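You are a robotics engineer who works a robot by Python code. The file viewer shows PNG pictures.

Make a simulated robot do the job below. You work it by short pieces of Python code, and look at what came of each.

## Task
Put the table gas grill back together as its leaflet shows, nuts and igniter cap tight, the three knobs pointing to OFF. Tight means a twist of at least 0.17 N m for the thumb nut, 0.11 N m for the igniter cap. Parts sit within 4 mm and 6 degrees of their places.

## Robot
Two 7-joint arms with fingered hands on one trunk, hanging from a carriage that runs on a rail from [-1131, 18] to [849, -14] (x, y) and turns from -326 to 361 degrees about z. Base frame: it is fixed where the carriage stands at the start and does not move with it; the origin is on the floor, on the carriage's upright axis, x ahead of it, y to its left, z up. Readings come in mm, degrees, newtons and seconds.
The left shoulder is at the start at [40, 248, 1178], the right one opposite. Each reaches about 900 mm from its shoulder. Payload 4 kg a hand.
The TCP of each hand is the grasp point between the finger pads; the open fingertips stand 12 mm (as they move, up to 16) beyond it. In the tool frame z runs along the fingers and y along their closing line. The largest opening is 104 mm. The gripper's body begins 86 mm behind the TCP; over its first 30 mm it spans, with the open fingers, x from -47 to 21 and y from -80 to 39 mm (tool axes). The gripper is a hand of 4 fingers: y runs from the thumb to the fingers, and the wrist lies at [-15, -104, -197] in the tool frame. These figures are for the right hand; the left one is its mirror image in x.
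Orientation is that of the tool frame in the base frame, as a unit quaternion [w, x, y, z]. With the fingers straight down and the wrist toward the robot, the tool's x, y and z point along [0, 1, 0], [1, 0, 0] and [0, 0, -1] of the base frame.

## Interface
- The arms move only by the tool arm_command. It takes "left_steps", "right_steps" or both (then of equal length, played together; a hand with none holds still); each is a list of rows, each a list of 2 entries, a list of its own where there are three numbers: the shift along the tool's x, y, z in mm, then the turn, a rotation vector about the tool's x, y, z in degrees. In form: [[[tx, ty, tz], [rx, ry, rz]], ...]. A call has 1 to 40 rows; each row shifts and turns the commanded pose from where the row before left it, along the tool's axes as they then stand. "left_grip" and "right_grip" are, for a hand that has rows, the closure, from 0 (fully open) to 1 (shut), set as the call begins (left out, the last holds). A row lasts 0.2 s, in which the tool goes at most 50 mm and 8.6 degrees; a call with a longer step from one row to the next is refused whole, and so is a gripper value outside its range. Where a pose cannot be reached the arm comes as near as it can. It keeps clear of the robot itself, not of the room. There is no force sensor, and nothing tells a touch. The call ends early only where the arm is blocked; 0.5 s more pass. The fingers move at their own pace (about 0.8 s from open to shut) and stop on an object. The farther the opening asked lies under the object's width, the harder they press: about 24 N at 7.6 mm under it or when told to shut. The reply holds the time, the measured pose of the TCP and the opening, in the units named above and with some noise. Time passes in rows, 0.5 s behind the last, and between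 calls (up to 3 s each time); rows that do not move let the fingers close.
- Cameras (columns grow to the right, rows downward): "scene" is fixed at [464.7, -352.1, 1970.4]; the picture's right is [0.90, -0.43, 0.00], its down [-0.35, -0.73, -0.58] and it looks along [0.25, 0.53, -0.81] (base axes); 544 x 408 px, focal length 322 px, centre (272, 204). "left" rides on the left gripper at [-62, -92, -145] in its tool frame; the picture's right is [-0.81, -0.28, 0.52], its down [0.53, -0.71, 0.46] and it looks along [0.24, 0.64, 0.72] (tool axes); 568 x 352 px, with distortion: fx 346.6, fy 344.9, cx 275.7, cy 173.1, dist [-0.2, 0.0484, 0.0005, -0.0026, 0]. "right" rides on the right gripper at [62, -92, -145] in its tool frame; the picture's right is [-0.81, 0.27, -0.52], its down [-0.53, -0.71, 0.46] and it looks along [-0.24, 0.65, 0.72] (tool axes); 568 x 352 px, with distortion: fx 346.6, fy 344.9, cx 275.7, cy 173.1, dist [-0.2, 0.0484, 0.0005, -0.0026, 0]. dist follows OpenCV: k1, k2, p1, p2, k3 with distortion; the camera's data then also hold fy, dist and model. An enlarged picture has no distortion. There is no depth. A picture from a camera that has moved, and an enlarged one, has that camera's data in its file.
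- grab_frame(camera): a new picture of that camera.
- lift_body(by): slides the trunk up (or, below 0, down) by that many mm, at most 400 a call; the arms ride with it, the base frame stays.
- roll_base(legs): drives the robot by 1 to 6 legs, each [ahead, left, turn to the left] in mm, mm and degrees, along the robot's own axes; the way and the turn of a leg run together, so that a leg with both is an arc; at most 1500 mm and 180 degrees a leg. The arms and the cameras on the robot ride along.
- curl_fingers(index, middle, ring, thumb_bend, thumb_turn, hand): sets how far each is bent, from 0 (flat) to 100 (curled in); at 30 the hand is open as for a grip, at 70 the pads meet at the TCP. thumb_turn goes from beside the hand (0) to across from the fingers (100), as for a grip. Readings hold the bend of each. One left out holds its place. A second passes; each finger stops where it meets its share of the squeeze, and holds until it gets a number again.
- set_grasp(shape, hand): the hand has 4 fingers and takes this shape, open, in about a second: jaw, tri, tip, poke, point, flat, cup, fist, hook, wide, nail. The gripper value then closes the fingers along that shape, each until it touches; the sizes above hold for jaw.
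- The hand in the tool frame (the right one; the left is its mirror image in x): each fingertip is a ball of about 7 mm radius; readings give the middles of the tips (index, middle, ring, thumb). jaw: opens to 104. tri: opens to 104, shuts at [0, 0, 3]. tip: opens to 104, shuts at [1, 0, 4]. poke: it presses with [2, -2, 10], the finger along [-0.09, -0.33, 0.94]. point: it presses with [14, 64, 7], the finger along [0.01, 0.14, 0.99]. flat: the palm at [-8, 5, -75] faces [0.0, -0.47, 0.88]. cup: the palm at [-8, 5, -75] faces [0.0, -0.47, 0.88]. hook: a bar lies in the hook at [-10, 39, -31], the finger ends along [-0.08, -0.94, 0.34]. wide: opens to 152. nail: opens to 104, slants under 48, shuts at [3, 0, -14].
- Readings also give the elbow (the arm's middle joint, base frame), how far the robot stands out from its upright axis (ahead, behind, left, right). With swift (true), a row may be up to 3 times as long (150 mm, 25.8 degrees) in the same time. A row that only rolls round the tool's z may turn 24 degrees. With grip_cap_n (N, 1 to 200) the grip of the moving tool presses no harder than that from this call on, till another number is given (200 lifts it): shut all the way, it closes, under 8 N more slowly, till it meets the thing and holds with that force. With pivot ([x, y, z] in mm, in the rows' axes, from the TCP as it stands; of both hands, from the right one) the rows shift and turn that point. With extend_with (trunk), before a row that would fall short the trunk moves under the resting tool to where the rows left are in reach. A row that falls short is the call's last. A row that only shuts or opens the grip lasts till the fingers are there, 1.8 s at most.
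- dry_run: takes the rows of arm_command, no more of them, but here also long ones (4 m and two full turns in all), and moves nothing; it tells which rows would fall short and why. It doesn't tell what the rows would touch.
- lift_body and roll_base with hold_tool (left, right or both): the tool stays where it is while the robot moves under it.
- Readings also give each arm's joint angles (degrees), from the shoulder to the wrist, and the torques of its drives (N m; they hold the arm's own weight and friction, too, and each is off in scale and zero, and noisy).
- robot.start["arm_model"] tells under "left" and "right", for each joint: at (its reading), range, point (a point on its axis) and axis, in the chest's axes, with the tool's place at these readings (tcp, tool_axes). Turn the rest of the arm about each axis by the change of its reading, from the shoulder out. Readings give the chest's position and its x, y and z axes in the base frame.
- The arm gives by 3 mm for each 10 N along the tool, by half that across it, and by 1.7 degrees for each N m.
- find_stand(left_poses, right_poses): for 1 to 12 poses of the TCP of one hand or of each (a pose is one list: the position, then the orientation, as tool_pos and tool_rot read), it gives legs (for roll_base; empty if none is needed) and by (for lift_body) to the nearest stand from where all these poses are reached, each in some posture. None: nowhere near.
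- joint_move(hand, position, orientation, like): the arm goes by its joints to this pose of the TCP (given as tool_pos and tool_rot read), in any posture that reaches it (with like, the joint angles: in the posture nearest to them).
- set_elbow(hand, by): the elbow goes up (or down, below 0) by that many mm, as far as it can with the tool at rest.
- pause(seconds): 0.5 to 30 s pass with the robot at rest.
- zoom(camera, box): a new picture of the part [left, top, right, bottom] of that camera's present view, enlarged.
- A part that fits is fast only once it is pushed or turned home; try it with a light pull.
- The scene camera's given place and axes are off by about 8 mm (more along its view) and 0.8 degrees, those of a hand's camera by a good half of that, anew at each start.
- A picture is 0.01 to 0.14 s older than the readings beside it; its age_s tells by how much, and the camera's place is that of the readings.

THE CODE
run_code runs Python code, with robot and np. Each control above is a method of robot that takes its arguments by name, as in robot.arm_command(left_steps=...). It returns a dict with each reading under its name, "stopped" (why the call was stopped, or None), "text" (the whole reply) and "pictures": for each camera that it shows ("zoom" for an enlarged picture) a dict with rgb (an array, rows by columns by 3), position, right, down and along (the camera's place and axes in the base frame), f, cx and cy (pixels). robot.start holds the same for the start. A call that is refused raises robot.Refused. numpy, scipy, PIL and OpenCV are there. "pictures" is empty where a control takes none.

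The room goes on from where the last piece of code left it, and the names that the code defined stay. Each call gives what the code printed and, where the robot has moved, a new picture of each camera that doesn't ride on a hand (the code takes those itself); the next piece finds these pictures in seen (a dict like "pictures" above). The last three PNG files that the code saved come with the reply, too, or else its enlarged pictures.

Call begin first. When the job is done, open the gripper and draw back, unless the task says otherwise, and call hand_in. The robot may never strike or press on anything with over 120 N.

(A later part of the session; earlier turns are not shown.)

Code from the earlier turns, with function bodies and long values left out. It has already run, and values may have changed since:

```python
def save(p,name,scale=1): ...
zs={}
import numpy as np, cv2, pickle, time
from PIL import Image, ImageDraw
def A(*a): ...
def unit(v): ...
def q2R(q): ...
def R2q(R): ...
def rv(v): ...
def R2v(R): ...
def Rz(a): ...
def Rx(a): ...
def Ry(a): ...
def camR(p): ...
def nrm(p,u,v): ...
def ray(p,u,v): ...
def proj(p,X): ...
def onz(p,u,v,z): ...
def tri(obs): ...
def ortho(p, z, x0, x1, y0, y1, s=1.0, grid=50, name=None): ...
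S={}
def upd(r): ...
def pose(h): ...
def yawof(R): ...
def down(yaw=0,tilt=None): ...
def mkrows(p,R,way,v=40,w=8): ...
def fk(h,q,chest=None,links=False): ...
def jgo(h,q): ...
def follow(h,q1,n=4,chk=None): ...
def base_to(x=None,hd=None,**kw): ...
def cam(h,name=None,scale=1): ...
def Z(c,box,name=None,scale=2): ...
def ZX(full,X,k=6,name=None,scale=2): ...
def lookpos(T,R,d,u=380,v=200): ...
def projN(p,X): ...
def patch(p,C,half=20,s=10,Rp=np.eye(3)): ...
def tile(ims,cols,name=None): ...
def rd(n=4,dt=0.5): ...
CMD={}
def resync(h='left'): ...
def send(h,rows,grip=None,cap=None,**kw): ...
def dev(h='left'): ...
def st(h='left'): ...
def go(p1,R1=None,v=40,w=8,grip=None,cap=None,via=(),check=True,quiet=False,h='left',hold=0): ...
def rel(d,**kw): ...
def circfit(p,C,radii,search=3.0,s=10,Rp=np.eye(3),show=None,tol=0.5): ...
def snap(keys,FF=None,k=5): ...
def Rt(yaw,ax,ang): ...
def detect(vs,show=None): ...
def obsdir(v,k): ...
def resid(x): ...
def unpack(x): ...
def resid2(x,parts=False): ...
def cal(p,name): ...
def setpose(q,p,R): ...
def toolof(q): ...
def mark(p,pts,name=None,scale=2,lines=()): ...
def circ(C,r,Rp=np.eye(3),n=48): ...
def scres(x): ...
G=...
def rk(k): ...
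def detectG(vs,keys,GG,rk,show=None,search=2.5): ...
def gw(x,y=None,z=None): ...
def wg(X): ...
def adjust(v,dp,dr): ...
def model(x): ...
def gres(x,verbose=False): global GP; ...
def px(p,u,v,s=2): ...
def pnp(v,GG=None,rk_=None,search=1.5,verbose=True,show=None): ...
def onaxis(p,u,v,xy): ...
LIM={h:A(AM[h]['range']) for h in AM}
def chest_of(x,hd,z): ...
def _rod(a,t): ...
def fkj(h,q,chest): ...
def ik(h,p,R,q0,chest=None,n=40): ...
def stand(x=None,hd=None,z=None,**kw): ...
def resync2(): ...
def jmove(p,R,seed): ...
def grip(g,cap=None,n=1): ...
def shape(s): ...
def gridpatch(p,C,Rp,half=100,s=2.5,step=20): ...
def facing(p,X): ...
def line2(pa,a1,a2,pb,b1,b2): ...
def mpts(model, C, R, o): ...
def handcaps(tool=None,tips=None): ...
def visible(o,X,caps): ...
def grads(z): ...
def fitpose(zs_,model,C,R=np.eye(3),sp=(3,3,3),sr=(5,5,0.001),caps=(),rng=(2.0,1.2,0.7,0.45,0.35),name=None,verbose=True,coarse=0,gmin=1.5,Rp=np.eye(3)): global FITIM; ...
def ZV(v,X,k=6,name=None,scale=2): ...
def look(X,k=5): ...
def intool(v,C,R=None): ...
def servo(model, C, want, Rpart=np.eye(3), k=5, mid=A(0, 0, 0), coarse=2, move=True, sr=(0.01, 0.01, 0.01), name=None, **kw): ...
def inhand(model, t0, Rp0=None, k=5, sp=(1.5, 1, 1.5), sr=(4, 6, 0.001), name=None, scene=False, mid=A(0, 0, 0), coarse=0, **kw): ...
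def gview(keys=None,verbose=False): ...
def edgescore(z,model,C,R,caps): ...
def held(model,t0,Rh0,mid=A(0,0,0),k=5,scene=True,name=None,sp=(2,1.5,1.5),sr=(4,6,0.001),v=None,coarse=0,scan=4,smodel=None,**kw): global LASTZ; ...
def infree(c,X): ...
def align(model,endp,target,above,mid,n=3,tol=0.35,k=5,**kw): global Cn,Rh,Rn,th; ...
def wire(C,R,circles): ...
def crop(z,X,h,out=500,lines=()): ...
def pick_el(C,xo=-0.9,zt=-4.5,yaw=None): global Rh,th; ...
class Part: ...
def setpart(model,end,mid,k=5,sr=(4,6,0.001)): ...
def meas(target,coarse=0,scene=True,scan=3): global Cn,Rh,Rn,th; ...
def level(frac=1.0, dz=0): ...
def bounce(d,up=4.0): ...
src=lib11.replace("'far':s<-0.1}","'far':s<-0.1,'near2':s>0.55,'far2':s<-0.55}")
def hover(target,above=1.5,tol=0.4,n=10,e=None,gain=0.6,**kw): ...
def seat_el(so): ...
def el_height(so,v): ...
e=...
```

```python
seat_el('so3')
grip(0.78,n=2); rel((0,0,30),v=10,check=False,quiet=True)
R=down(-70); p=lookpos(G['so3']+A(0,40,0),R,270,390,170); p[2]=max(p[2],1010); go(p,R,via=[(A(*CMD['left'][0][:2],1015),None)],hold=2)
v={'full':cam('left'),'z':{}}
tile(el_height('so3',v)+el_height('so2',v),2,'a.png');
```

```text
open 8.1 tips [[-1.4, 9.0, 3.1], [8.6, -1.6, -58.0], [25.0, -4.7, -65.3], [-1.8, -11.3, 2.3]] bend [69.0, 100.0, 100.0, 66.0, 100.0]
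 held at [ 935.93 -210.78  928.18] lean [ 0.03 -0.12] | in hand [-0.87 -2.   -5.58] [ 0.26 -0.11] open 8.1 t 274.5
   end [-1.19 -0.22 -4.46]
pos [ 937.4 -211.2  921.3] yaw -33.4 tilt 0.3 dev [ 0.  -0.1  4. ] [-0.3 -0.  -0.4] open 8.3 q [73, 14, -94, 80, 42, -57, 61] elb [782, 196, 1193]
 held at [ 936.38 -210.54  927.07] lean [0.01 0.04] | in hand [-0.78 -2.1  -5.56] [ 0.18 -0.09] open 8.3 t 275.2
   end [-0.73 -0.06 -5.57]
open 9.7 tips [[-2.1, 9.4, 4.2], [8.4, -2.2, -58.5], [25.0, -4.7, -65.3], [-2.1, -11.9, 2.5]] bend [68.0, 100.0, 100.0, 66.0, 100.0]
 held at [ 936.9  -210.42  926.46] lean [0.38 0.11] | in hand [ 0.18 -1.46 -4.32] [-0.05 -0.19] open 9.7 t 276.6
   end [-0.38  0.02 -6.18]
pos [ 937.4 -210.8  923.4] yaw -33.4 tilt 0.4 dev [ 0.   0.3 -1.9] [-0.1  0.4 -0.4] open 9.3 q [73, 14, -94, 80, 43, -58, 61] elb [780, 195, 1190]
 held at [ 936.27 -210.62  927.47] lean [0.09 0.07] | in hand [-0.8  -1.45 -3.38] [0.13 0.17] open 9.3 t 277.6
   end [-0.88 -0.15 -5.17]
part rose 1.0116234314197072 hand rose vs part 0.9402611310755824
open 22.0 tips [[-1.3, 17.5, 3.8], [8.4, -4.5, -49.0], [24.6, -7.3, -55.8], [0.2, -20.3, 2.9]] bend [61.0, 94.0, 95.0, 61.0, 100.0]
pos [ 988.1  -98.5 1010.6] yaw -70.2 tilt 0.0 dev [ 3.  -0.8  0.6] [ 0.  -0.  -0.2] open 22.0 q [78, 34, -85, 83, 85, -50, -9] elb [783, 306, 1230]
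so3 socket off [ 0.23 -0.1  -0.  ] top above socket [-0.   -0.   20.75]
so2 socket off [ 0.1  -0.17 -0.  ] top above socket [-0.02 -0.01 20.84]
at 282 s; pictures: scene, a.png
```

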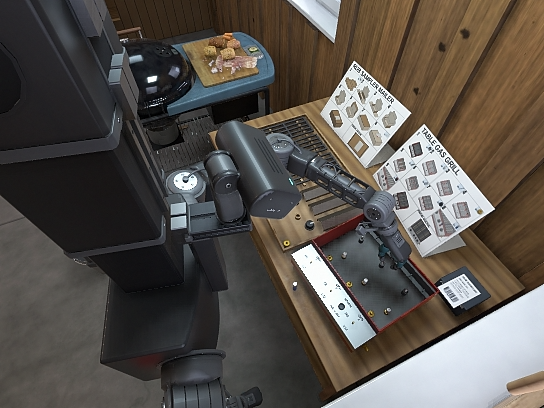

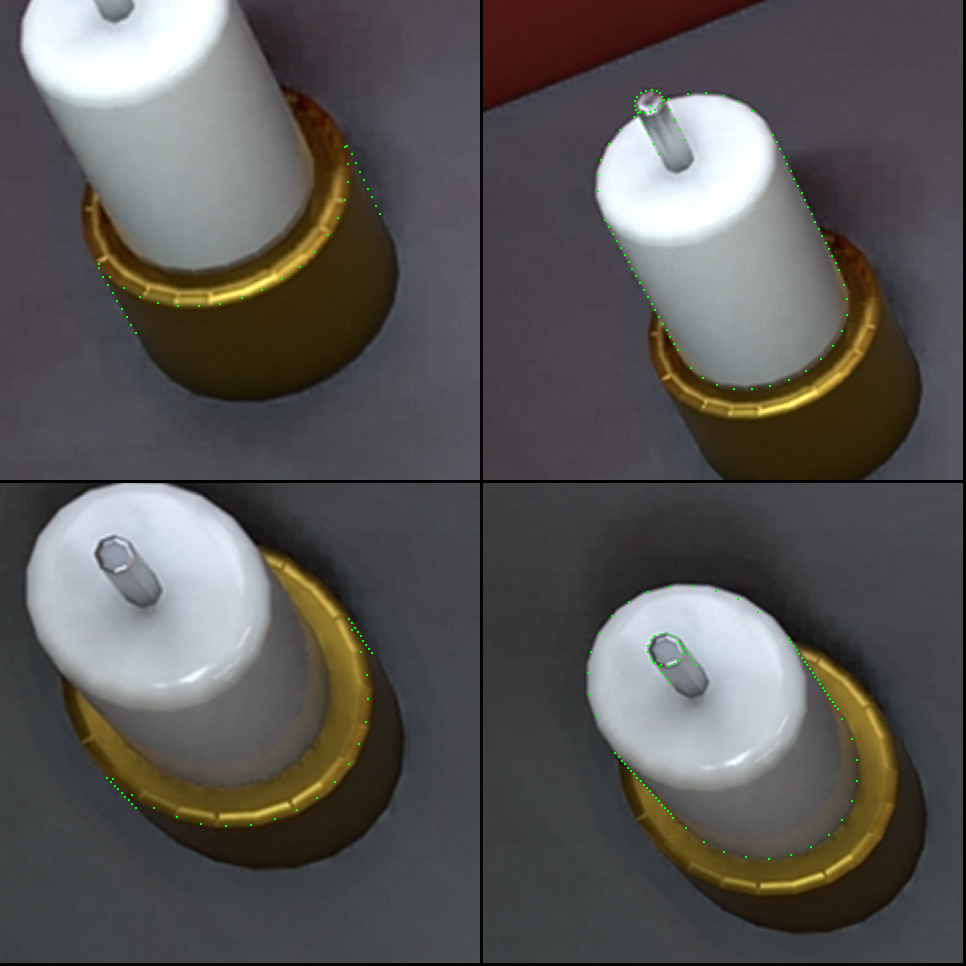

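```python
t1=cal(zs['t1'],'scene')
B={'h1':onz(*px(t1,263,422),895),'t1':onz(*px(t1,160,190),884),'h2':onz(*px(t1,329,208),895),'t2':onz(*px(t1,462,460),884),'h3':onz(*px(t1,443,172),895),'t3':onz(*px(t1,581,422),884)}
print(B)
for i in '123': print(np.linalg.norm((B['h'+i]-B['t'+i])[:2]))
rng_=np.random.default_rng(0)
def ikall(p,R,ch,n=12):
    out=[]
    for i in range(n):
        sd=LIM['left'][:,0]+(LIM['left'][:,1]-LIM['left'][:,0])*rng_.uniform(0.15,0.85,7)
        q,e,m=ik('left',p,R,sd,ch,n=60)
        if e<1 and not any(np.abs(q-o[0]).max()<25 for o in out): out.append((q,m))
    return sorted(out,key=lambda o:-o[1])
for stn in [(500,-15,1250),(540,-25,1250),(540,-25,1350)]:
    ch=chest_of(*stn); print(stn)
    for nm,X,yaw in [('b3',(B['h3']+B['t3'])/2,180),('b3',(B['h3']+B['t3'])/2,0),('p1',gw(70,116,915),-85),('p3',gw(70,-116,915),-85),('p2',gw(70,0,915),95)]:
        print(' ',nm,yaw,[(q.round().astype(int).tolist(),int(m)) for q,m in ikall(X,down(yaw),ch)[:3]])
```

```text
{'h1': array([775.27, 661.92, 895.  ]), 't1': array([789.61, 811.66, 884.  ]), 'h2': array([843.9 , 760.69, 895.  ]), 't2': array([840.09, 620.39, 884.  ]), 'h3': array([893.73, 760.16, 895.  ]), 't3': array([889.92, 618.93, 884.  ])}
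150.43010768317126
140.35257838732613
141.2891718752858
(500, -15, 1250)
  b3 180 [([79, 34, 111, 58, 53, 83, -70], 31), ([-36, 97, -8, 58, -72, 92, -21], 23), ([44, 90, -76, 58, -85, 98, -20], 16)]
  b3 0 [([-26, 34, 71, 84, 63, -78, -44], 36), ([-27, 34, 71, 84, -117, 78, 136], 36), ([116, 52, 117, 84, -78, -65, -129], 30)]
  p1 -85 [([11, 44, -22, 123, -114, 76, 151], 20), ([63, 68, -84, 123, 83, -44, -19], 20), ([23, 57, -38, 123, 73, -63, -24], 20)]
  p3 -85 [([72, 27, -89, 98, 72, -48, 2], 46), ([32, 9, -41, 98, -137, 81, 159], 13), ([116, 4, -145, 98, -15, 4, 133], 2)]
  p2 95 [([98, 4, -121, 85, -75, 98, 5], 17)]
(540, -25, 1250)
  b3 180 [([5, 108, -78, 69, -49, 73, -29], 38), ([67, 42, 110, 69, -113, -82, 96], 32), ([79, 45, 115, 69, 53, 75, -79], 32)]
  b3 0 [([121, 67, 102, 85, -76, -74, -134], 38), ([-11, 114, -103, 85, 84, 57, 45], 33), ([-9, 114, -104, 85, -97, -56, -135], 33)]
  p1 -85 [([-17, 39, 3, 138, -119, 80, 150], 6), ([39, 86, -67, 138, 73, -38, -9], 6), ([-40, 113, 7, 138, 69, -17, 7], 6)]
  p3 -85 [([66, 41, -85, 114, 59, -51, 16], 30), ([93, 37, -116, 114, -117, 33, -149], 23)]
  p2 95 [([100, 16, -122, 101, -73, 95, 18], 20)]
(540, -25, 1350)
  b3 180 [([4, 93, -78, 55, -52, 71, -29], 43), ([46, 41, 116, 55, 83, 84, -75], 30), ([44, 40, 114, 55, -94, -86, 104], 29)]
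  b3 0 [([-24, 22, 90, 73, 57, -78, -65], 36), ([-31, 22, 84, 73, -115, 73, 118], 34), ([-13, 99, -99, 73, -91, -54, -139], 33)]
  p1 -85 [([-22, 38, -4, 127, -125, 66, 141], 17), ([44, 78, -86, 127, 59, -27, -6], 17), ([13, 75, -52, 127, 61, -34, -13], 17)]
  p3 -85 [([38, 34, -67, 104, 47, -53, 1], 39), ([80, 33, -117, 104, -131, 28, -145], 26), ([12, 14, -33, 104, -147, 72, 156], 16)]
  p2 95 [([84, 15, -120, 91, -86, 94, 17], 21), ([82, 16, -119, 91, 93, -95, -163], 9)]
at 282 s; pictures: none, as the robot has not moved
```

```python
go(A(780,330,1100),down(-60),via=[(A(960,-50,1100),down(-70)),(A(880,180,1100),down(-65))])
stand(510,-20,1290)
shape('tri'); grip(0.68)
bv=[]
T=A(850,700,885)
for yaw,dd,u,v_ in [(-30,330,440,230),(15,330,430,200)]:
    R=down(yaw); p=lookpos(T,R,dd,u,v_); print(p)
    try:
        go(p,R,hold=3); bv.append(snap(list(B),B,k=4))
    except RuntimeError as e: print(e)
tile([mark(v['full'],B,scale=2) for v in bv],1,'a.png');
```

```text
pos [ 783.2  329.3 1099.1] yaw -60.2 tilt 0.4 dev [ 3.2 -0.7 -0.9] [-0.1 -0.4 -0.2] open 22.0 q [82, 121, -83, 131, 118, -58, -44] elb [409, 545, 1311]
base [513.2, -6.2, -19.7] [514.1, -7.6, 1287.1]
pos [ 955.4  288.5 1098.3] yaw -65.5 tilt 0.2 dev [ 0.8 -0.2 -0.4] [ 0.1 -0.   0. ] open 22.0 q [82, 121, -83, 131, 118, -58, -44] elb [602, 538, 1312]
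open 33.3 tips [[-7.8, 22.8, 4.6], [9.3, 23.6, 3.9], [25.3, -6.9, -54.5], [-0.6, -24.7, 2.4]] bend [58.0, 57.0, 95.0, 57.0, 100.0]
[ 867.19  780.43 1048.01]
pos [ 868.2  779.9 1049.1] yaw -30.3 tilt 0.1 dev [ 1.  -0.5  1.1] [ 0.1 -0.1 -0.3] open 33.3 q [94, 119, -98, 43, 130, -84, -90] elb [614, 536, 1274]
[ 780.9   770.   1037.61]
pos [ 781.3  769.3 1037.8] yaw 15.0 tilt 0.2 dev [ 0.4 -0.7  0.2] [ 0.  -0.2 -0. ] open 33.3 q [78, 147, -102, 82, 130, -44, -48] elb [470, 489, 1330]
at 296 s; pictures: scene, a.png
```

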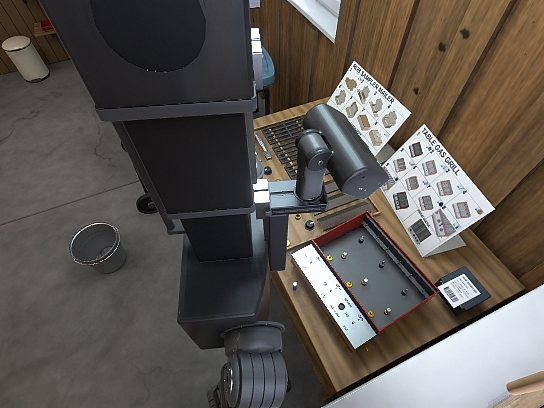

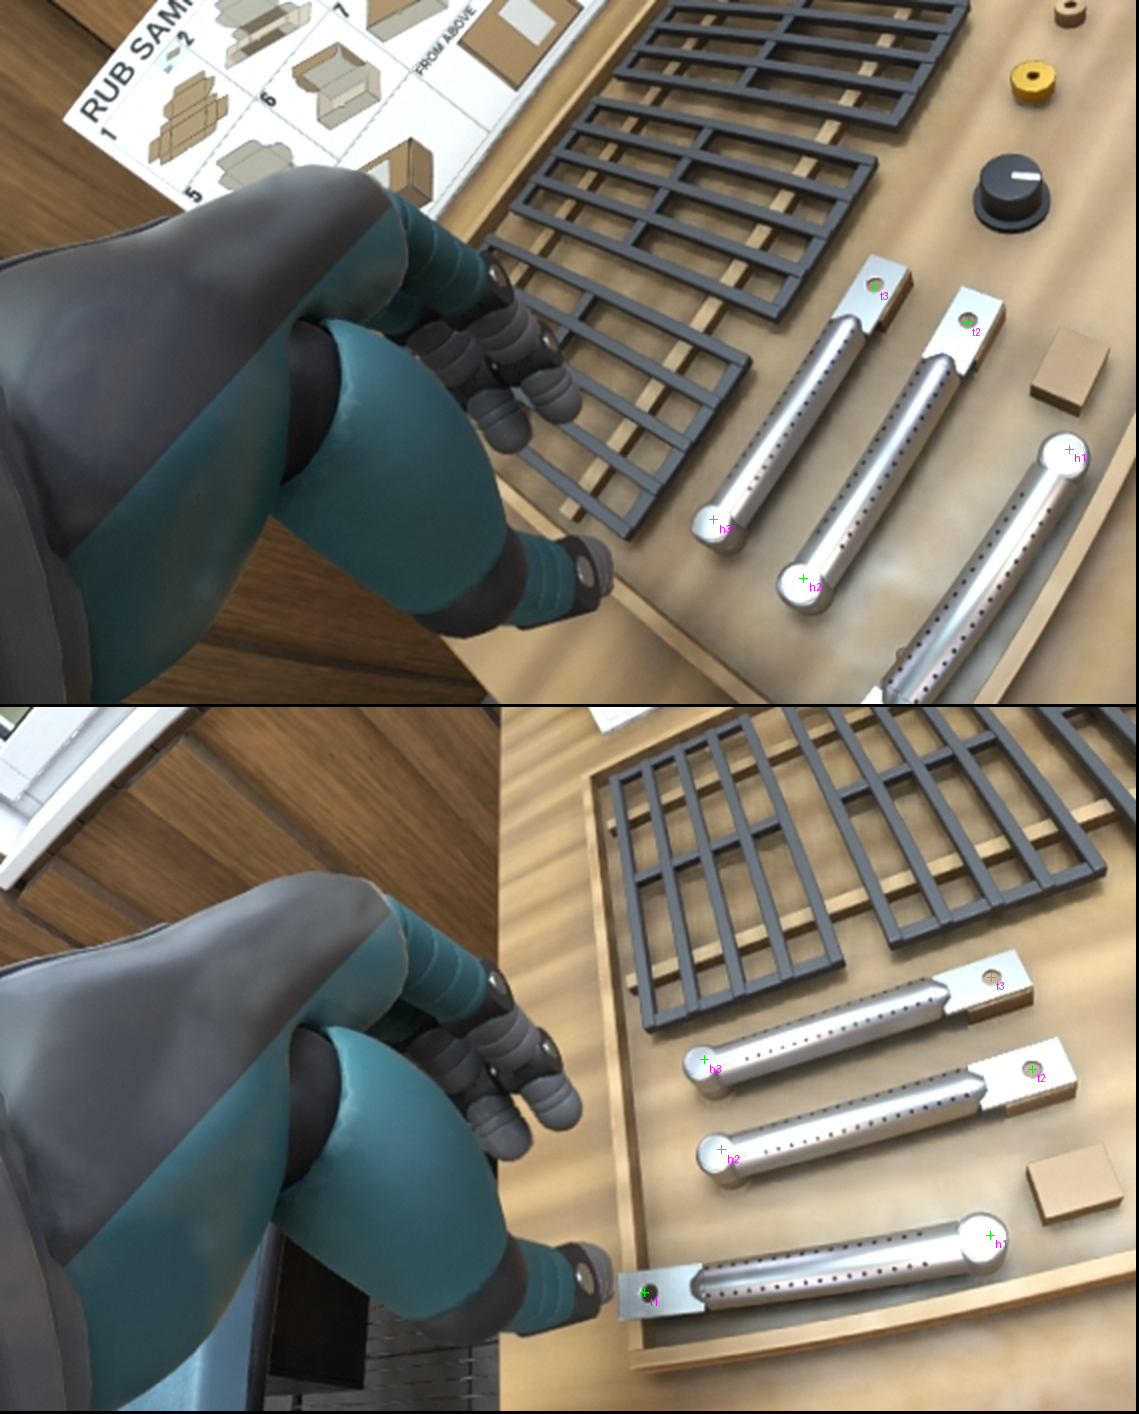

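```python
ims=[]
for v in bv:
    for k in('h2','t2'): ims.append(v['z'][k]['rgb'])
tile(ims,2,'a.png')
for k,r_ in (('t2',[4.0]),('t3',[4.0]),('t1',[4.0])):
    ob=[]
    for z in [v['z'][k] for v in bv if k in v['z']]+[t1]:
        r=circfit(z,B[k],r_,search=3); ob.append((z,*proj(z,r[0]))); print(r)
    print(k,tri(ob))
```

```text
(array([840.47, 619.27, 884.  ]), array([4.23]), 0.5972222222222222)
(array([839.11, 620.57, 884.  ]), array([3.89]), 0.6527777777777778)
(array([840.01, 620.63, 884.  ]), array([4.]), 0.5972222222222222)
t2 (array([839.7 , 620.14, 884.53]), [0.78, 0.89, 0.12])
(array([890.07, 617.28, 884.  ]), array([4.25]), 0.5833333333333334)
(array([889.95, 618.81, 884.  ]), array([4.19]), 0.5555555555555556)
(array([890.11, 618.74, 884.  ]), array([3.99]), 0.7083333333333334)
t3 (array([889.72, 618.27, 884.7 ]), [0.59, 0.68, 0.18])
(array([788.62, 808.86, 884.  ]), array([3.89]), 0.8194444444444444)
(array([789.43, 810.68, 884.  ]), array([4.14]), 0.8333333333333334)
t1 (array([788.27, 807.77, 886.67]), [0.35, 0.35])
at 296 s; pictures: a.png
```

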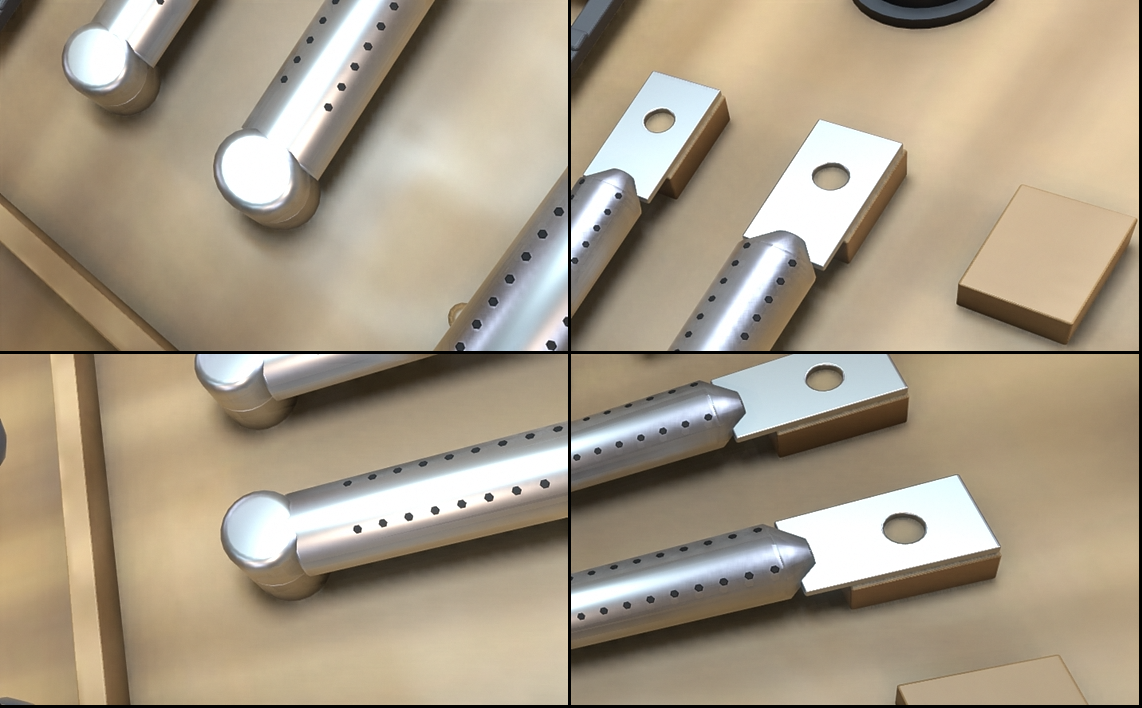

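```python
za1,za2,zb1,zb2=bv[0]['z']['h2'],bv[0]['z']['t2'],bv[1]['z']['h2'],bv[1]['z']['t2']
H2,e=tri([(za1,252,165),(zb1,258,529-354),px(t1,329,206)]); print('head top',H2,e)
T2=A(839.7,620.14,884.53); ax=unit((T2-H2)*A(1,1,0)); print(np.linalg.norm((T2-H2)[:2]),np.degrees(np.arctan2(ax[1],ax[0])))
Rb=Rz(np.degrees(np.arctan2(ax[1],ax[0])))
for z,off,pts in[(za2,(571,0),[(820,120),(902,143),(821,266),(744,236)]),(zb2,(571,354),[(958,475),(1000,545),(807,593),(775,521)])]:
    print([ (Rb.T@(onz(z,u-off[0],v-off[1],884.5)-T2)).round(1).tolist() for u,v in pts])
def MBU(tr=8.0,hr=9.0,ht=9.0,hb=-18.0,tz=-0.8):
    return [('circ',(0,0,0),4.0,'all'),('seg',(-24,10,0),(15,10,0)),('seg',(-24,-10,0),(15,-10,0)),('seg',(15,-10,0),(15,10,0)),
      ('cyl',(-132,0,tz),(-30,0,tz),tr),('cyl',(-144,0,hb),(-144,0,ht-2),hr),('circ',(-144,0,ht-1.2),hr-0.5,'far'),('circ',(-144,0,hb),hr,'near')]
def drawmodel(z,model,C,R,scale=1):
    P,T=mpts(model,C,R,z['position']); uv=(projN(z,C+P@R.T)+0.5)*scale-0.5
    I=Image.fromarray(z['rgb']); I=I.resize((int(I.width*scale),int(I.height*scale)),Image.BICUBIC); d=ImageDraw.Draw(I)
    for u,v in uv: d.rectangle([u-0.6,v-0.6,u+0.6,v+0.6],fill=(0,255,0))
    return np.asarray(I)
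tile([drawmodel(z,MBU(),T2,Rb) for z in(za1,za2,zb1,zb2)],2,'a.png');
```

```text
head top [844.74 763.51 893.33] [0.92, 1.11, 0.2]
143.45875800567333 -92.01214124009114
[[16.3, 10.9, -0.0], [16.6, -10.2, -0.0], [-25.1, -10.1, -0.0], [-25.0, 10.6, -0.0]]
[[15.4, 10.4, -0.0], [15.7, -10.4, -0.0], [-25.7, -11.4, -0.0], [-25.6, 10.7, -0.0]]
at 296 s; pictures: a.png
```

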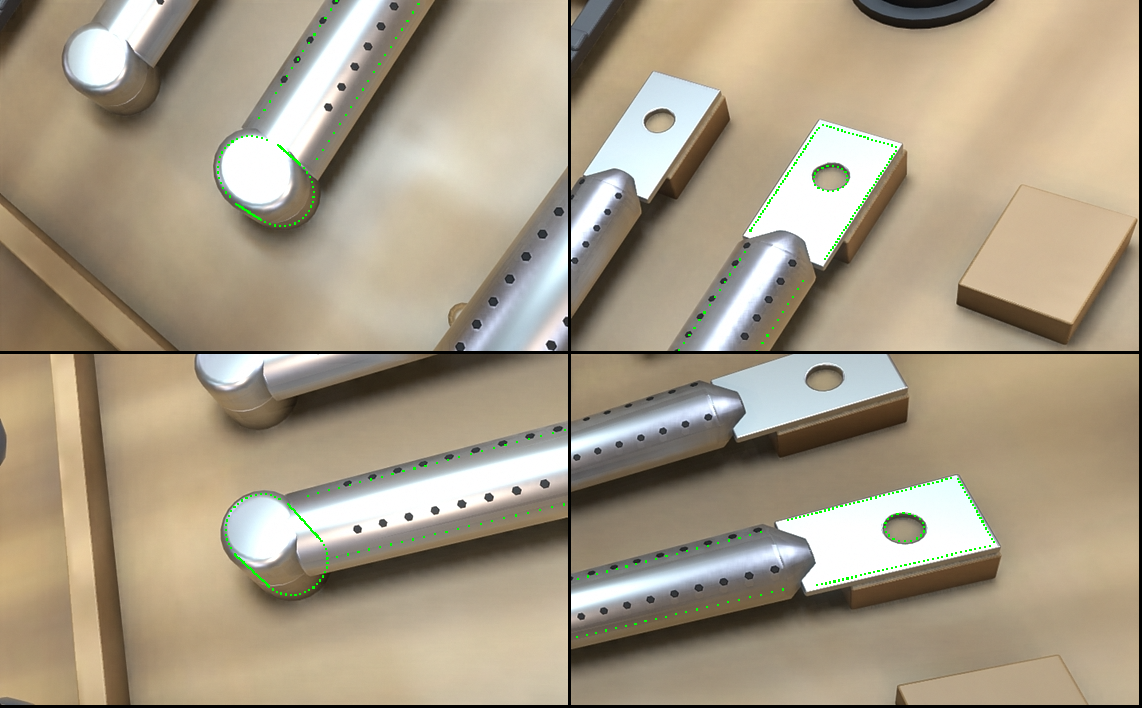

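```python
def MBU(tr=10.0,hr=10.0,ht=9.5,hb=-19.0,tz=-1.0):
    return [('circ',(0,0,0),4.05,'all'),('seg',(-24,10.6,0),(15.8,10.6,0)),('seg',(-24,-10.6,0),(15.8,-10.6,0)),('seg',(15.8,-10.6,0),(15.8,10.6,0)),
      ('cyl',(-128,0,tz),(-32,0,tz),tr),('circ',(-144,0,ht-1.6),hr-0.5,'far'),('circ',(-144,0,hb),hr,'near2')]
ims=[]; res=[]
for zz in([za1,za2],[zb1,zb2]):
    C,R=fitpose(zz,MBU(),T2,Rb,sp=(2,2,0.3),sr=(0.1,0.1,1),rng=(1.5,1,0.7,0.5)); res.append((C,R)); ims+=[drawmodel(z,MBU(),C,R) for z in zz]
tile(ims,2,'a.png')
def oncyl(z,u,v,C,R,r=10,tz=-1.0):
    o,d=ray(z,u,v); o=R.T@(o-C)-A(0,0,tz); d=R.T@d; a=d[1:]@d[1:]; b=o[1:]@d[1:]; c=o[1:]@o[1:]-r*r
    t=(-b-np.sqrt(max(b*b-a*c,0)))/a; X=o+t*d; return round(X[0],1),round(np.degrees(np.arctan2(X[1],X[2])),1)
print([oncyl(za1,*p,*res[0]) for p in [(328,107),(341,86),(355,66),(368,46),(381,26),(394,6),(284,79),(297,59),(310,40),(323,21)]])
print([oncyl(za2,p[0]-571,p[1],*res[0]) for p in [(793,262),(781,281),(769,299),(756,318),(746,244),(734,262),(723,280)]])
print([oncyl(zb1,p[0],p[1]-354,*res[1]) for p in [(357,529),(383,523),(409,517),(435,510),(462,504),(544,483),(347,483),(372,476)]])
print([oncyl(zb2,p[0]-571,p[1]-354,*res[1]) for p in [(775,569),(749,575),(724,581),(699,587),(758,529),(733,535)]])
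```

```text
fit [840.01 619.7  884.83] axis tilt xy [-0.01  0.01] yaw -91.52 dx [ 0.31 -0.44  0.3  -0.01 -0.01  0.49] sd [0.08 0.13 0.24 0.1  0.1  0.05] inl 159/211
fit [839.46 620.76 884.74] axis tilt xy [-0.02 -0.01] yaw -91.62 dx [-0.24  0.62  0.21  0.01 -0.02  0.39] sd [0.11 0.08 0.23 0.1  0.1  0.06] inl 187/241
[(np.float64(-120.9), np.float64(-32.6)), (np.float64(-114.8), np.float64(-32.0)), (np.float64(-108.7), np.float64(-33.2)), (np.float64(-102.8), np.float64(-33.4)), (np.float64(-96.8), np.float64(-33.5)), (np.float64(-90.8), np.float64(-33.7)), (np.float64(-120.7), np.float64(45.1)), (np.float64(-114.6), np.float64(45.0)), (np.float64(-108.7), np.float64(43.5)), (np.float64(-102.8), np.float64(42.1))]
[(np.float64(-30.3), np.float64(-35.3)), (np.float64(-36.6), np.float64(-35.6)), (np.float64(-42.6), np.float64(-35.1)), (np.float64(-48.9), np.float64(-34.2)), (np.float64(-30.0), np.float64(43.8)), (np.float64(-36.1), np.float64(44.5)), (np.float64(-42.2), np.float64(42.9))]
[(np.float64(-120.4), np.float64(-32.7)), (np.float64(-114.3), np.float64(-33.2)), (np.float64(-108.3), np.float64(-33.7)), (np.float64(-102.3), np.float64(-33.0)), (np.float64(-96.3), np.float64(-33.8)), (np.float64(-78.5), np.float64(-32.7)), (np.float64(-120.7), np.float64(48.4)), (np.float64(-114.7), np.float64(50.6))]
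[(np.float64(-30.4), np.float64(-34.2)), (np.float64(-36.4), np.float64(-33.7)), (np.float64(-42.3), np.float64(-33.4)), (np.float64(-48.3), np.float64(-33.2)), (np.float64(-30.1), np.float64(45.6)), (np.float64(-36.0), np.float64(48.2))]
at 296 s; pictures: a.png
```

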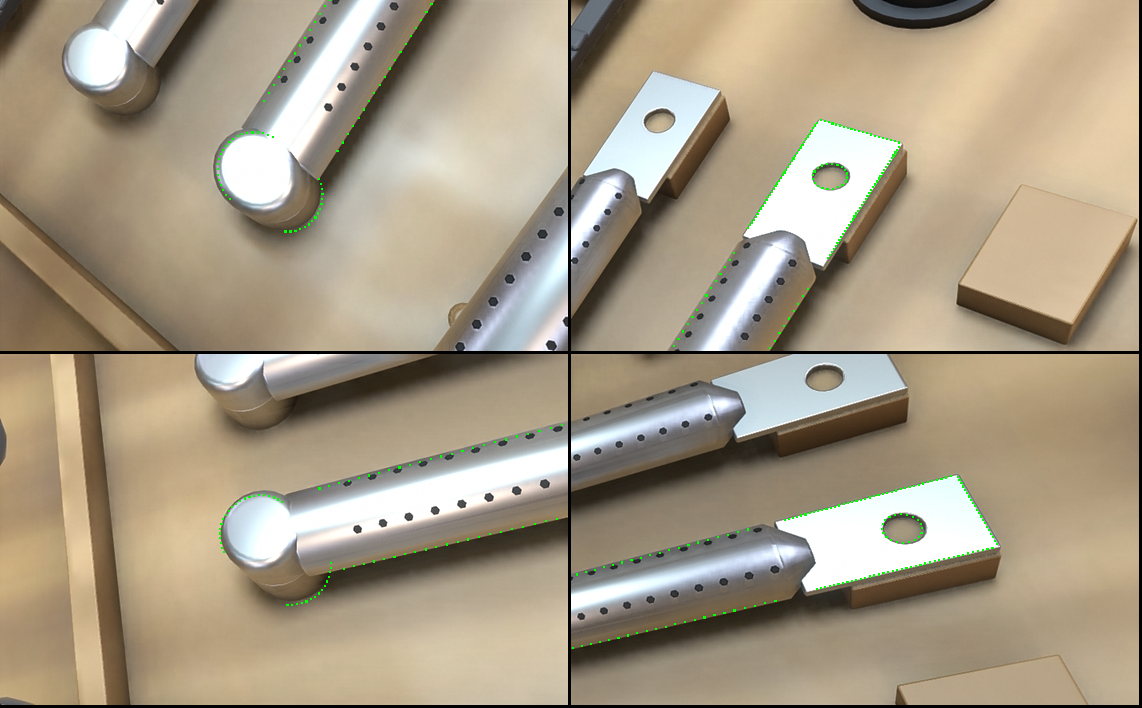

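```python
def MBU(tr=10.0,hr=10.0,ht=10.5,hb=-18.0,tz=0.0):
    return [('circ',(0,0,0),4.05,'all'),('seg',(-24,10.6,0),(15.8,10.6,0)),('seg',(-24,-10.6,0),(15.8,-10.6,0)),('seg',(15.8,-10.6,0),(15.8,10.6,0)),
      ('cyl',(-128,0,tz),(-32,0,tz),tr),('circ',(-144,0,ht-1.6),hr-0.5,'far'),('circ',(-144,0,hb),hr,'near2')]
prs=[(za1,res[0]),(za2,res[0]),(zb1,res[1]),(zb2,res[1])]
from scipy.optimize import minimize
best=sorted([(sum(edgescore(z,[('cyl',(-128,0,tz),(-32,0,tz),tr)],C,R,[]) for z,(C,R) in prs),tr,tz) for tr in np.arange(9.5,11.6,0.25) for tz in np.arange(-2,2.1,0.25)])[-3:]; print(best)
best=sorted([(sum(edgescore(z,[('circ',(-144,0,h),r,'far')],C,R,[]) for z,(C,R) in prs[::2]),r,h) for r in np.arange(8.5,11.6,0.25) for h in np.arange(6,13,0.25)])[-3:]; print(best)
best=sorted([(sum(edgescore(z,[('circ',(-144,0,h),r,'near')],C,R,[]) for z,(C,R) in prs[::2]),r,h) for r in np.arange(8.5,11.6,0.25) for h in np.arange(-21,-14,0.25)])[-3:]; print(best)
L=lambda C,R:[circ(C+R@A(-144,0,z),r,R) for z,r in[(9,10),(-17,10)]]
tile([crop(z,C+R@A(-144,0,-4),22,lines=L(C,R)) for z,(C,R) in prs[::2]]+[crop(t1,T2+Rb@A(-144,0,-4),22,lines=L(T2,Rz(-91.55)))],3,'a.png');
```

```text
[(np.float64(6.657929848687093), np.float64(10.25), np.float64(0.0)), (np.float64(6.662227653788194), np.float64(10.5), np.float64(-0.25)), (np.float64(6.707584726380642), np.float64(10.5), np.float64(0.0))]
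[(np.float64(5.617706014880143), np.float64(8.75), np.float64(9.75)), (np.float64(5.627542304861302), np.float64(8.5), np.float64(10.75)), (np.float64(5.636738607905133), np.float64(8.5), np.float64(10.5))]
[(np.float64(3.654976714350598), np.float64(9.0), np.float64(-19.5)), (np.float64(3.685249046907443), np.float64(9.25), np.float64(-18.5)), (np.float64(3.693492005221705), np.float64(9.25), np.float64(-18.75))]
at 296 s; pictures: a.png
```

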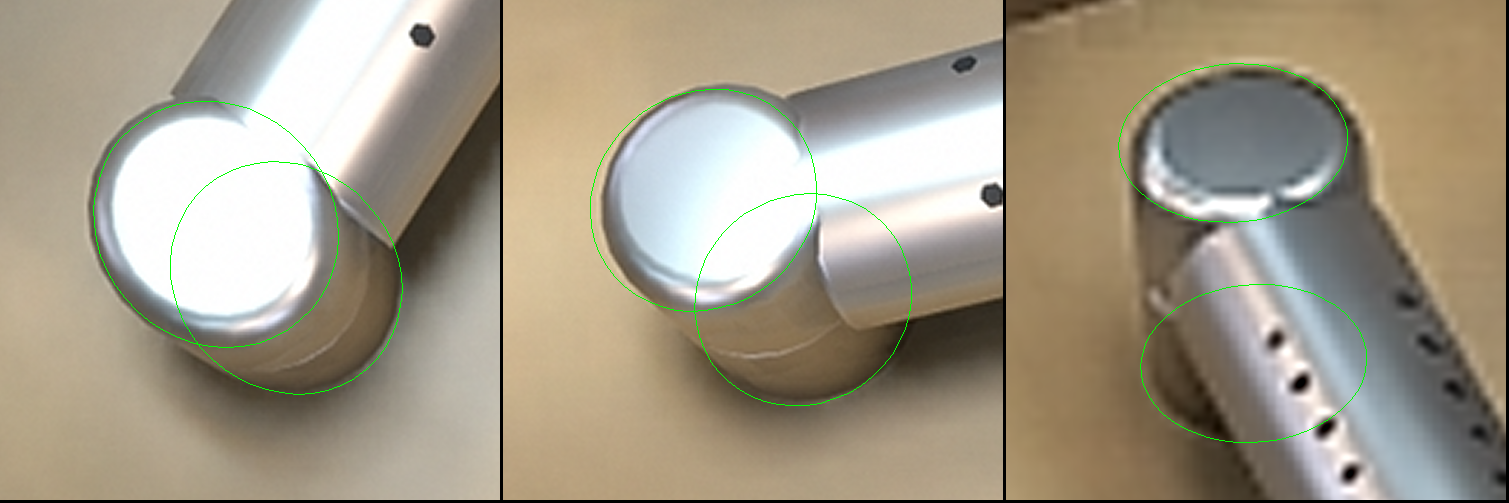

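```python
src2=src.replace("        elif m[0]=='seg':","""        elif m[0]=='dot':
            c=A(m[1]); nn=A(m[2])
            if nn@unit(oc-c)<0.45: continue
            a=unit(np.cross(nn,[1,0,0.01])); b=np.cross(nn,a); t=np.linspace(0,2*np.pi,6,endpoint=False)[:,None]
            P.append(c+m[3]*(np.cos(t)*a+np.sin(t)*b)); T.append(-np.sin(t)*a+np.cos(t)*b)
        elif m[0]=='seg':""")
exec(src2); open('lib.py','a').write(src2)
def MBU(tr=10.3,hr=10.0,ht=10.0,hb=-17.5,tz=-0.3,ang=38,ports=True):
    m=[('circ',(0,0,0),4.05,'all'),('seg',(-24,10.6,0),(15.8,10.6,0)),('seg',(-24,-10.6,0),(15.8,-10.6,0)),('seg',(15.8,-10.6,0),(15.8,10.6,0)),
      ('cyl',(-128,0,tz),(-32,0,tz),tr),('circ',(-144,0,ht-1.6),hr-0.4,'far'),('circ',(-144,0,hb),hr,'near2')]
    if ports:
        for sg in(1,-1):
            nn=A(0,sg*np.sin(np.radians(ang)),np.cos(np.radians(ang)))
            for k in range(16): m.append(('dot',A(-30.2-6.03*k,0,tz)+tr*nn,nn,0.95))
    return m
ims=[]; res=[]
for zz in([za1,za2],[zb1,zb2]):
    C,R=fitpose(zz,MBU(ports=False),T2,Rb,sp=(2,2,0.3),sr=(0.1,0.1,1),rng=(1.5,1,0.7,0.5)); res.append((C,R)); ims+=[drawmodel(z,MBU(),C,R) for z in zz]
tile(ims,2,'a.png')
f_=lambda l:[(float(a),float(b)) for a,b in l]
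print(f_([oncyl(za1,*p,*res[0],10.3,-0.3) for p in [(328,107),(394,6),(284,79),(323,21)]]))
print(f_([oncyl(za2,p[0]-571,p[1],*res[0],10.3,-0.3) for p in [(793,262),(756,318),(746,244),(723,280)]]))
print(f_([oncyl(zb1,p[0],p[1]-354,*res[1],10.3,-0.3) for p in [(357,529),(544,483),(347,483),(372,476)]]))
print(f_([oncyl(zb2,p[0]-571,p[1]-354,*res[1],10.3,-0.3) for p in [(775,569),(699,587),(758,529),(733,535)]]))
```

```text
fit [840.02 619.58 884.73] axis tilt xy [-0.03  0.  ] yaw -91.67 dx [ 0.32 -0.56  0.2  -0.   -0.03  0.34] sd [0.08 0.12 0.22 0.1  0.1  0.04] inl 184/210
fit [839.55 620.68 884.52] axis tilt xy [-0.03  0.02] yaw -91.65 dx [-0.15  0.54 -0.01 -0.02 -0.03  0.36] sd [0.11 0.08 0.24 0.1  0.1  0.06] inl 212/241
[(-121.1, -34.9), (-91.0, -35.5), (-121.0, 37.0), (-103.2, 35.1)]
[(-30.8, -36.2), (-49.2, -35.3), (-30.7, 38.2), (-42.9, 37.1)]
[(-120.4, -34.2), (-78.5, -34.1), (-120.4, 38.9), (-114.4, 40.2)]
[(-30.5, -35.5), (-48.4, -34.6), (-30.3, 37.3), (-36.3, 39.1)]
at 296 s; pictures: a.png
```

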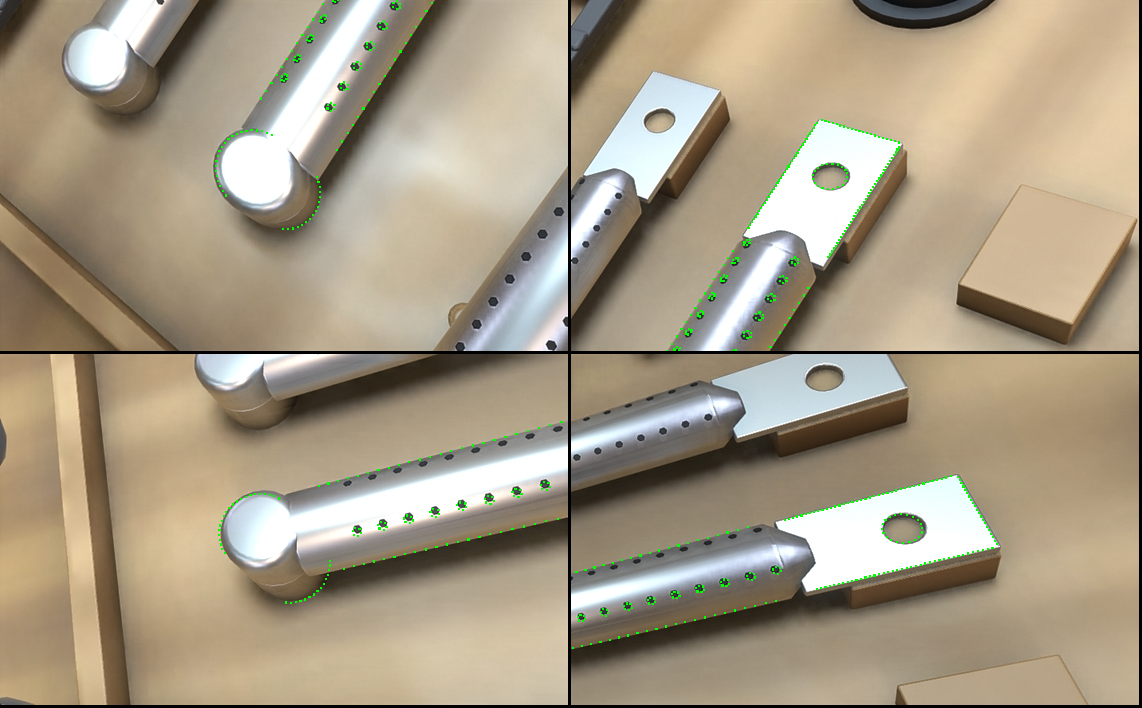

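```python
def MBU(tr=10.3,hr=10.0,ht=10.0,hb=-17.5,tz=-0.15,ang=36,ports=True):
    m=[('circ',(0,0,0),4.05,'all'),('seg',(-24,10.6,0),(15.8,10.6,0)),('seg',(-24,-10.6,0),(15.8,-10.6,0)),('seg',(15.8,-10.6,0),(15.8,10.6,0)),
      ('cyl',(-128,0,tz),(-32,0,tz),tr),('circ',(-144,0,ht-1.6),hr-0.4,'far'),('circ',(-144,0,hb),hr,'near2')]
    if ports:
        for sg in(1,-1):
            nn=A(0,sg*np.sin(np.radians(ang)),np.cos(np.radians(ang)))
            for k in range(16): m.append(('dot',A(-30.5-6.01*k,0,tz)+tr*nn,nn,0.95))
    return m
MB=MBU(); BP={2:(A(839.8,620.1,884.6),Rz(-91.66))}
zz=[bv[1]['z']['t3'],bv[1]['z']['h3']]
BP[3]=fitpose(zz,MB,A(889.7,618.5,884.6),Rz(-91.66),sp=(2,2,0.3),sr=(0.1,0.1,1),rng=(1.5,1,0.7,0.5)); ims=[drawmodel(z,MB,*BP[3]) for z in zz]
zz=[bv[1]['z']['t1'],bv[1]['z']['h1']]
h=onz(bv[1]['full'],491.5,265,894); T=A(788.3,807.8,886.3); a=np.degrees(np.arctan2(*(T-h)[1::-1])); print(h,a,np.linalg.norm(T-h))
BP[1]=fitpose(zz,MB,T,Rz(a)@Ry(-0.8),sp=(2,2,0.7),sr=(1,2,1),rng=(2.5,1.5,1,0.7,0.5)); ims+=[drawmodel(z,MB,*BP[1]) for z in zz]
tile(ims,2,'a.png')
c=bv[1]['full']; print('wall inner',onz(c,325,(1350-707)/2,881.3),onz(c,560,(1247-707)/2,881.3))
print('pinch',BP[1][0]+BP[1][1]@A(-64,0,0))
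```

```text
fit [889.45 619.06 884.43] axis tilt xy [-0.02  0.02] yaw -91.70 dx [-0.25  0.56 -0.17 -0.02 -0.02 -0.04] sd [0.13 0.05 0.2  0.09 0.1  0.08] inl 306/330
[775.35 664.52 894.  ] 84.83363154732626 144.0696110101378
fit [788.14 808.3  885.93] axis tilt xy [ 0.52 -0.82] yaw 85.09 dx [-0.16  0.5  -0.37  0.03  0.59  0.27] sd [0.07 0.07 0.22 0.18 0.3  0.06] inl 317/378
wall inner [763.49 813.15 881.3 ] [759.52 615.39 881.3 ]
pinch [782.67 744.54 885.06]
at 296 s; pictures: a.png
```

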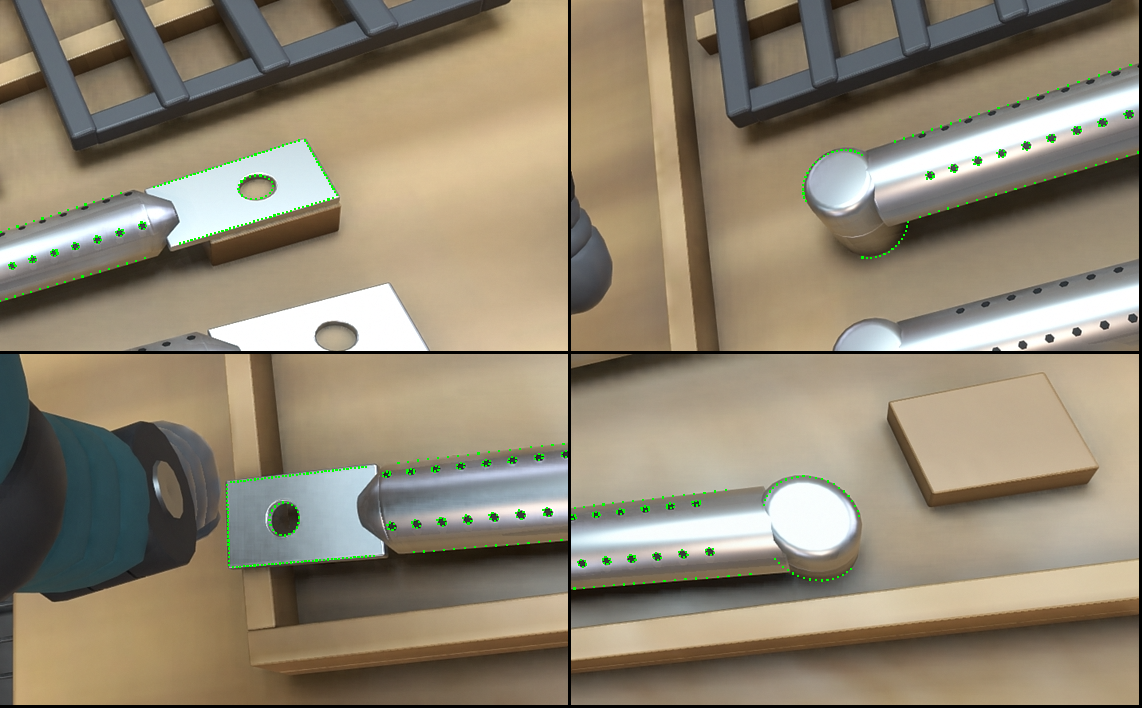

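```python
MB=[m if not(m[0]=='circ' and m[3]=='near2') else ('circ',(-144,0,-17.5),9.2,'near2') for m in MB]
FL=np.diag([1.,-1,-1])
def bgrasp(C,R,tilt,gx=-64):
    Rt=R@FL@Rx(tilt); return C+R@A(gx,0,-0.15)-Rt@A(0.3,-0.4,2.5),Rt
pg,Rg=bgrasp(*BP[1],14); print(pg,yawof(Rg))
ch=(A(S['chest position']),A(S['chest axes']).T)
for q,m in ikall(pg,Rg,ch,20): print(q.round(),m, fkj('left',q,ch)[3][3].round())
print(robot.dry_run(left_steps=mkrows(*CMD['left'],[(pg+A(0,0,100),Rg),(pg,Rg)]))['text'])
```

```text
[783.65 744.13 887.23] -4.703664276483606
[ -15.  107.  -97.   71. -117.  -50. -125.] 40.08800543986207 [ 757.  509. 1350.]
[  -9.  107. -100.   71.   60.   49.   56.] 39.83289790442896 [ 749.  511. 1353.]
[122.  72. 107.  71.  83.  62.  51.] 39.78777201025082 [ 806.  489. 1318.]
[ -38.   33.   84.   71. -119.   86.  119.] 28.021759400627076 [ 559.  455. 1083.]
[-34.  33.  86.  71.  57. -88. -63.] 26.71626385982951 [ 569.  450. 1073.]
[  89.  132. -121.   71.  125.  -47.  -64.] 14.72221871835913 [ 536.  523. 1275.]
every row is in reach
left fingertips at the last pose, as now bent (base frame): [[804.0, 733.0, 878.0], [806.0, 751.0, 878.0], [792.0, 768.0, 943.0], [758.0, 746.0, 891.0]]
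at 296 s; pictures: scene
```

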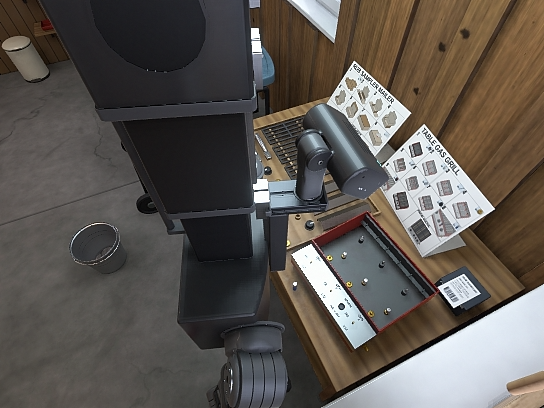

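```python
def bzooms(v,C,R,xs=(-130,-70,-5),k=4):
    zz=[]
    for x in xs:
        X=C+R@A(x,0,0); u,w=proj(v['full'],X)
        if 0<u<568 and 0<w<352 and (u>250 or w<100): zz.append(ZV(v,X,k))
    return zz
def bfit(C,R,sp=(2,2,0.4),sr=(0.3,0.3,1),name='a.png'):
    v={'full':cam('left'),'z':{}}; zz=bzooms(v,C,R)
    Cn,Rn=fitpose(zz,MB,C,R,sp=sp,sr=sr,caps=handcaps(toolof(v['full'])),rng=(2,1.3,0.8,0.5))
    tile([drawmodel(z,MB,Cn,Rn) for z in zz]+[v['full']['rgb']],2,name); return v,Cn,Rn
def bpick_down(i,tilt):
    pg,Rg=bgrasp(*BP[i],tilt)
    go(pg+A(0,0,35),Rg,via=[(pg+A(0,0,90),Rg)],hold=2)
    v,C,R=bfit(*BP[i]); pg2,Rg2=bgrasp(C,R,tilt); p,Rt=toolof(v['full']); d=pg2-p; print('move',d)
    p0,R0=CMD['left']; R1=Rg2@Rt.T@R0
    go(p0+d,R1,via=[(p0+d*A(1,1,0.2),R1)],v=7,hold=1)
    v,C,R=bfit(C,R); print('tube point in tool',intool(v,C+R@A(-64,0,0)))
    return v,C,R
v,C,R=bpick_down(1,14)
```

```text
pos [783.8 745.5 923.1] yaw -4.8 tilt 14.6 dev [0.1 1.4 0.9] [-0.2  0.  -0.1] open 33.3 q [85, 134, -115, 74, 124, -50, -61] elb [530, 520, 1291]
fit [787.68 808.86 885.89] axis tilt xy [ 0.71 -0.59] yaw 84.86 dx [-0.46  0.56 -0.05 -0.23  0.19 -0.23] sd [0.14 0.06 0.28 0.18 0.22 0.08] inl 305/332
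move [ -1.75  -0.23 -35.6 ]
pos [781.5 742.9 888.6] yaw -4.8 tilt 14.6 dev [-0.4 -1.   2. ] [-0.2 -0.2 -0. ] open 33.7 q [89, 132, -121, 71, 126, -47, -64] elb [536, 522, 1275]
fit [788.37 809.22 885.79] axis tilt xy [ 0.51 -0.78] yaw 84.71 dx [ 0.68  0.36 -0.09  0.19 -0.2  -0.15] sd [0.19 0.08 0.32 0.19 0.25 0.11] inl 127/264
tube point in tool [ 2.29 -0.06  3.52]
at 300 s; pictures: scene, a.png
```

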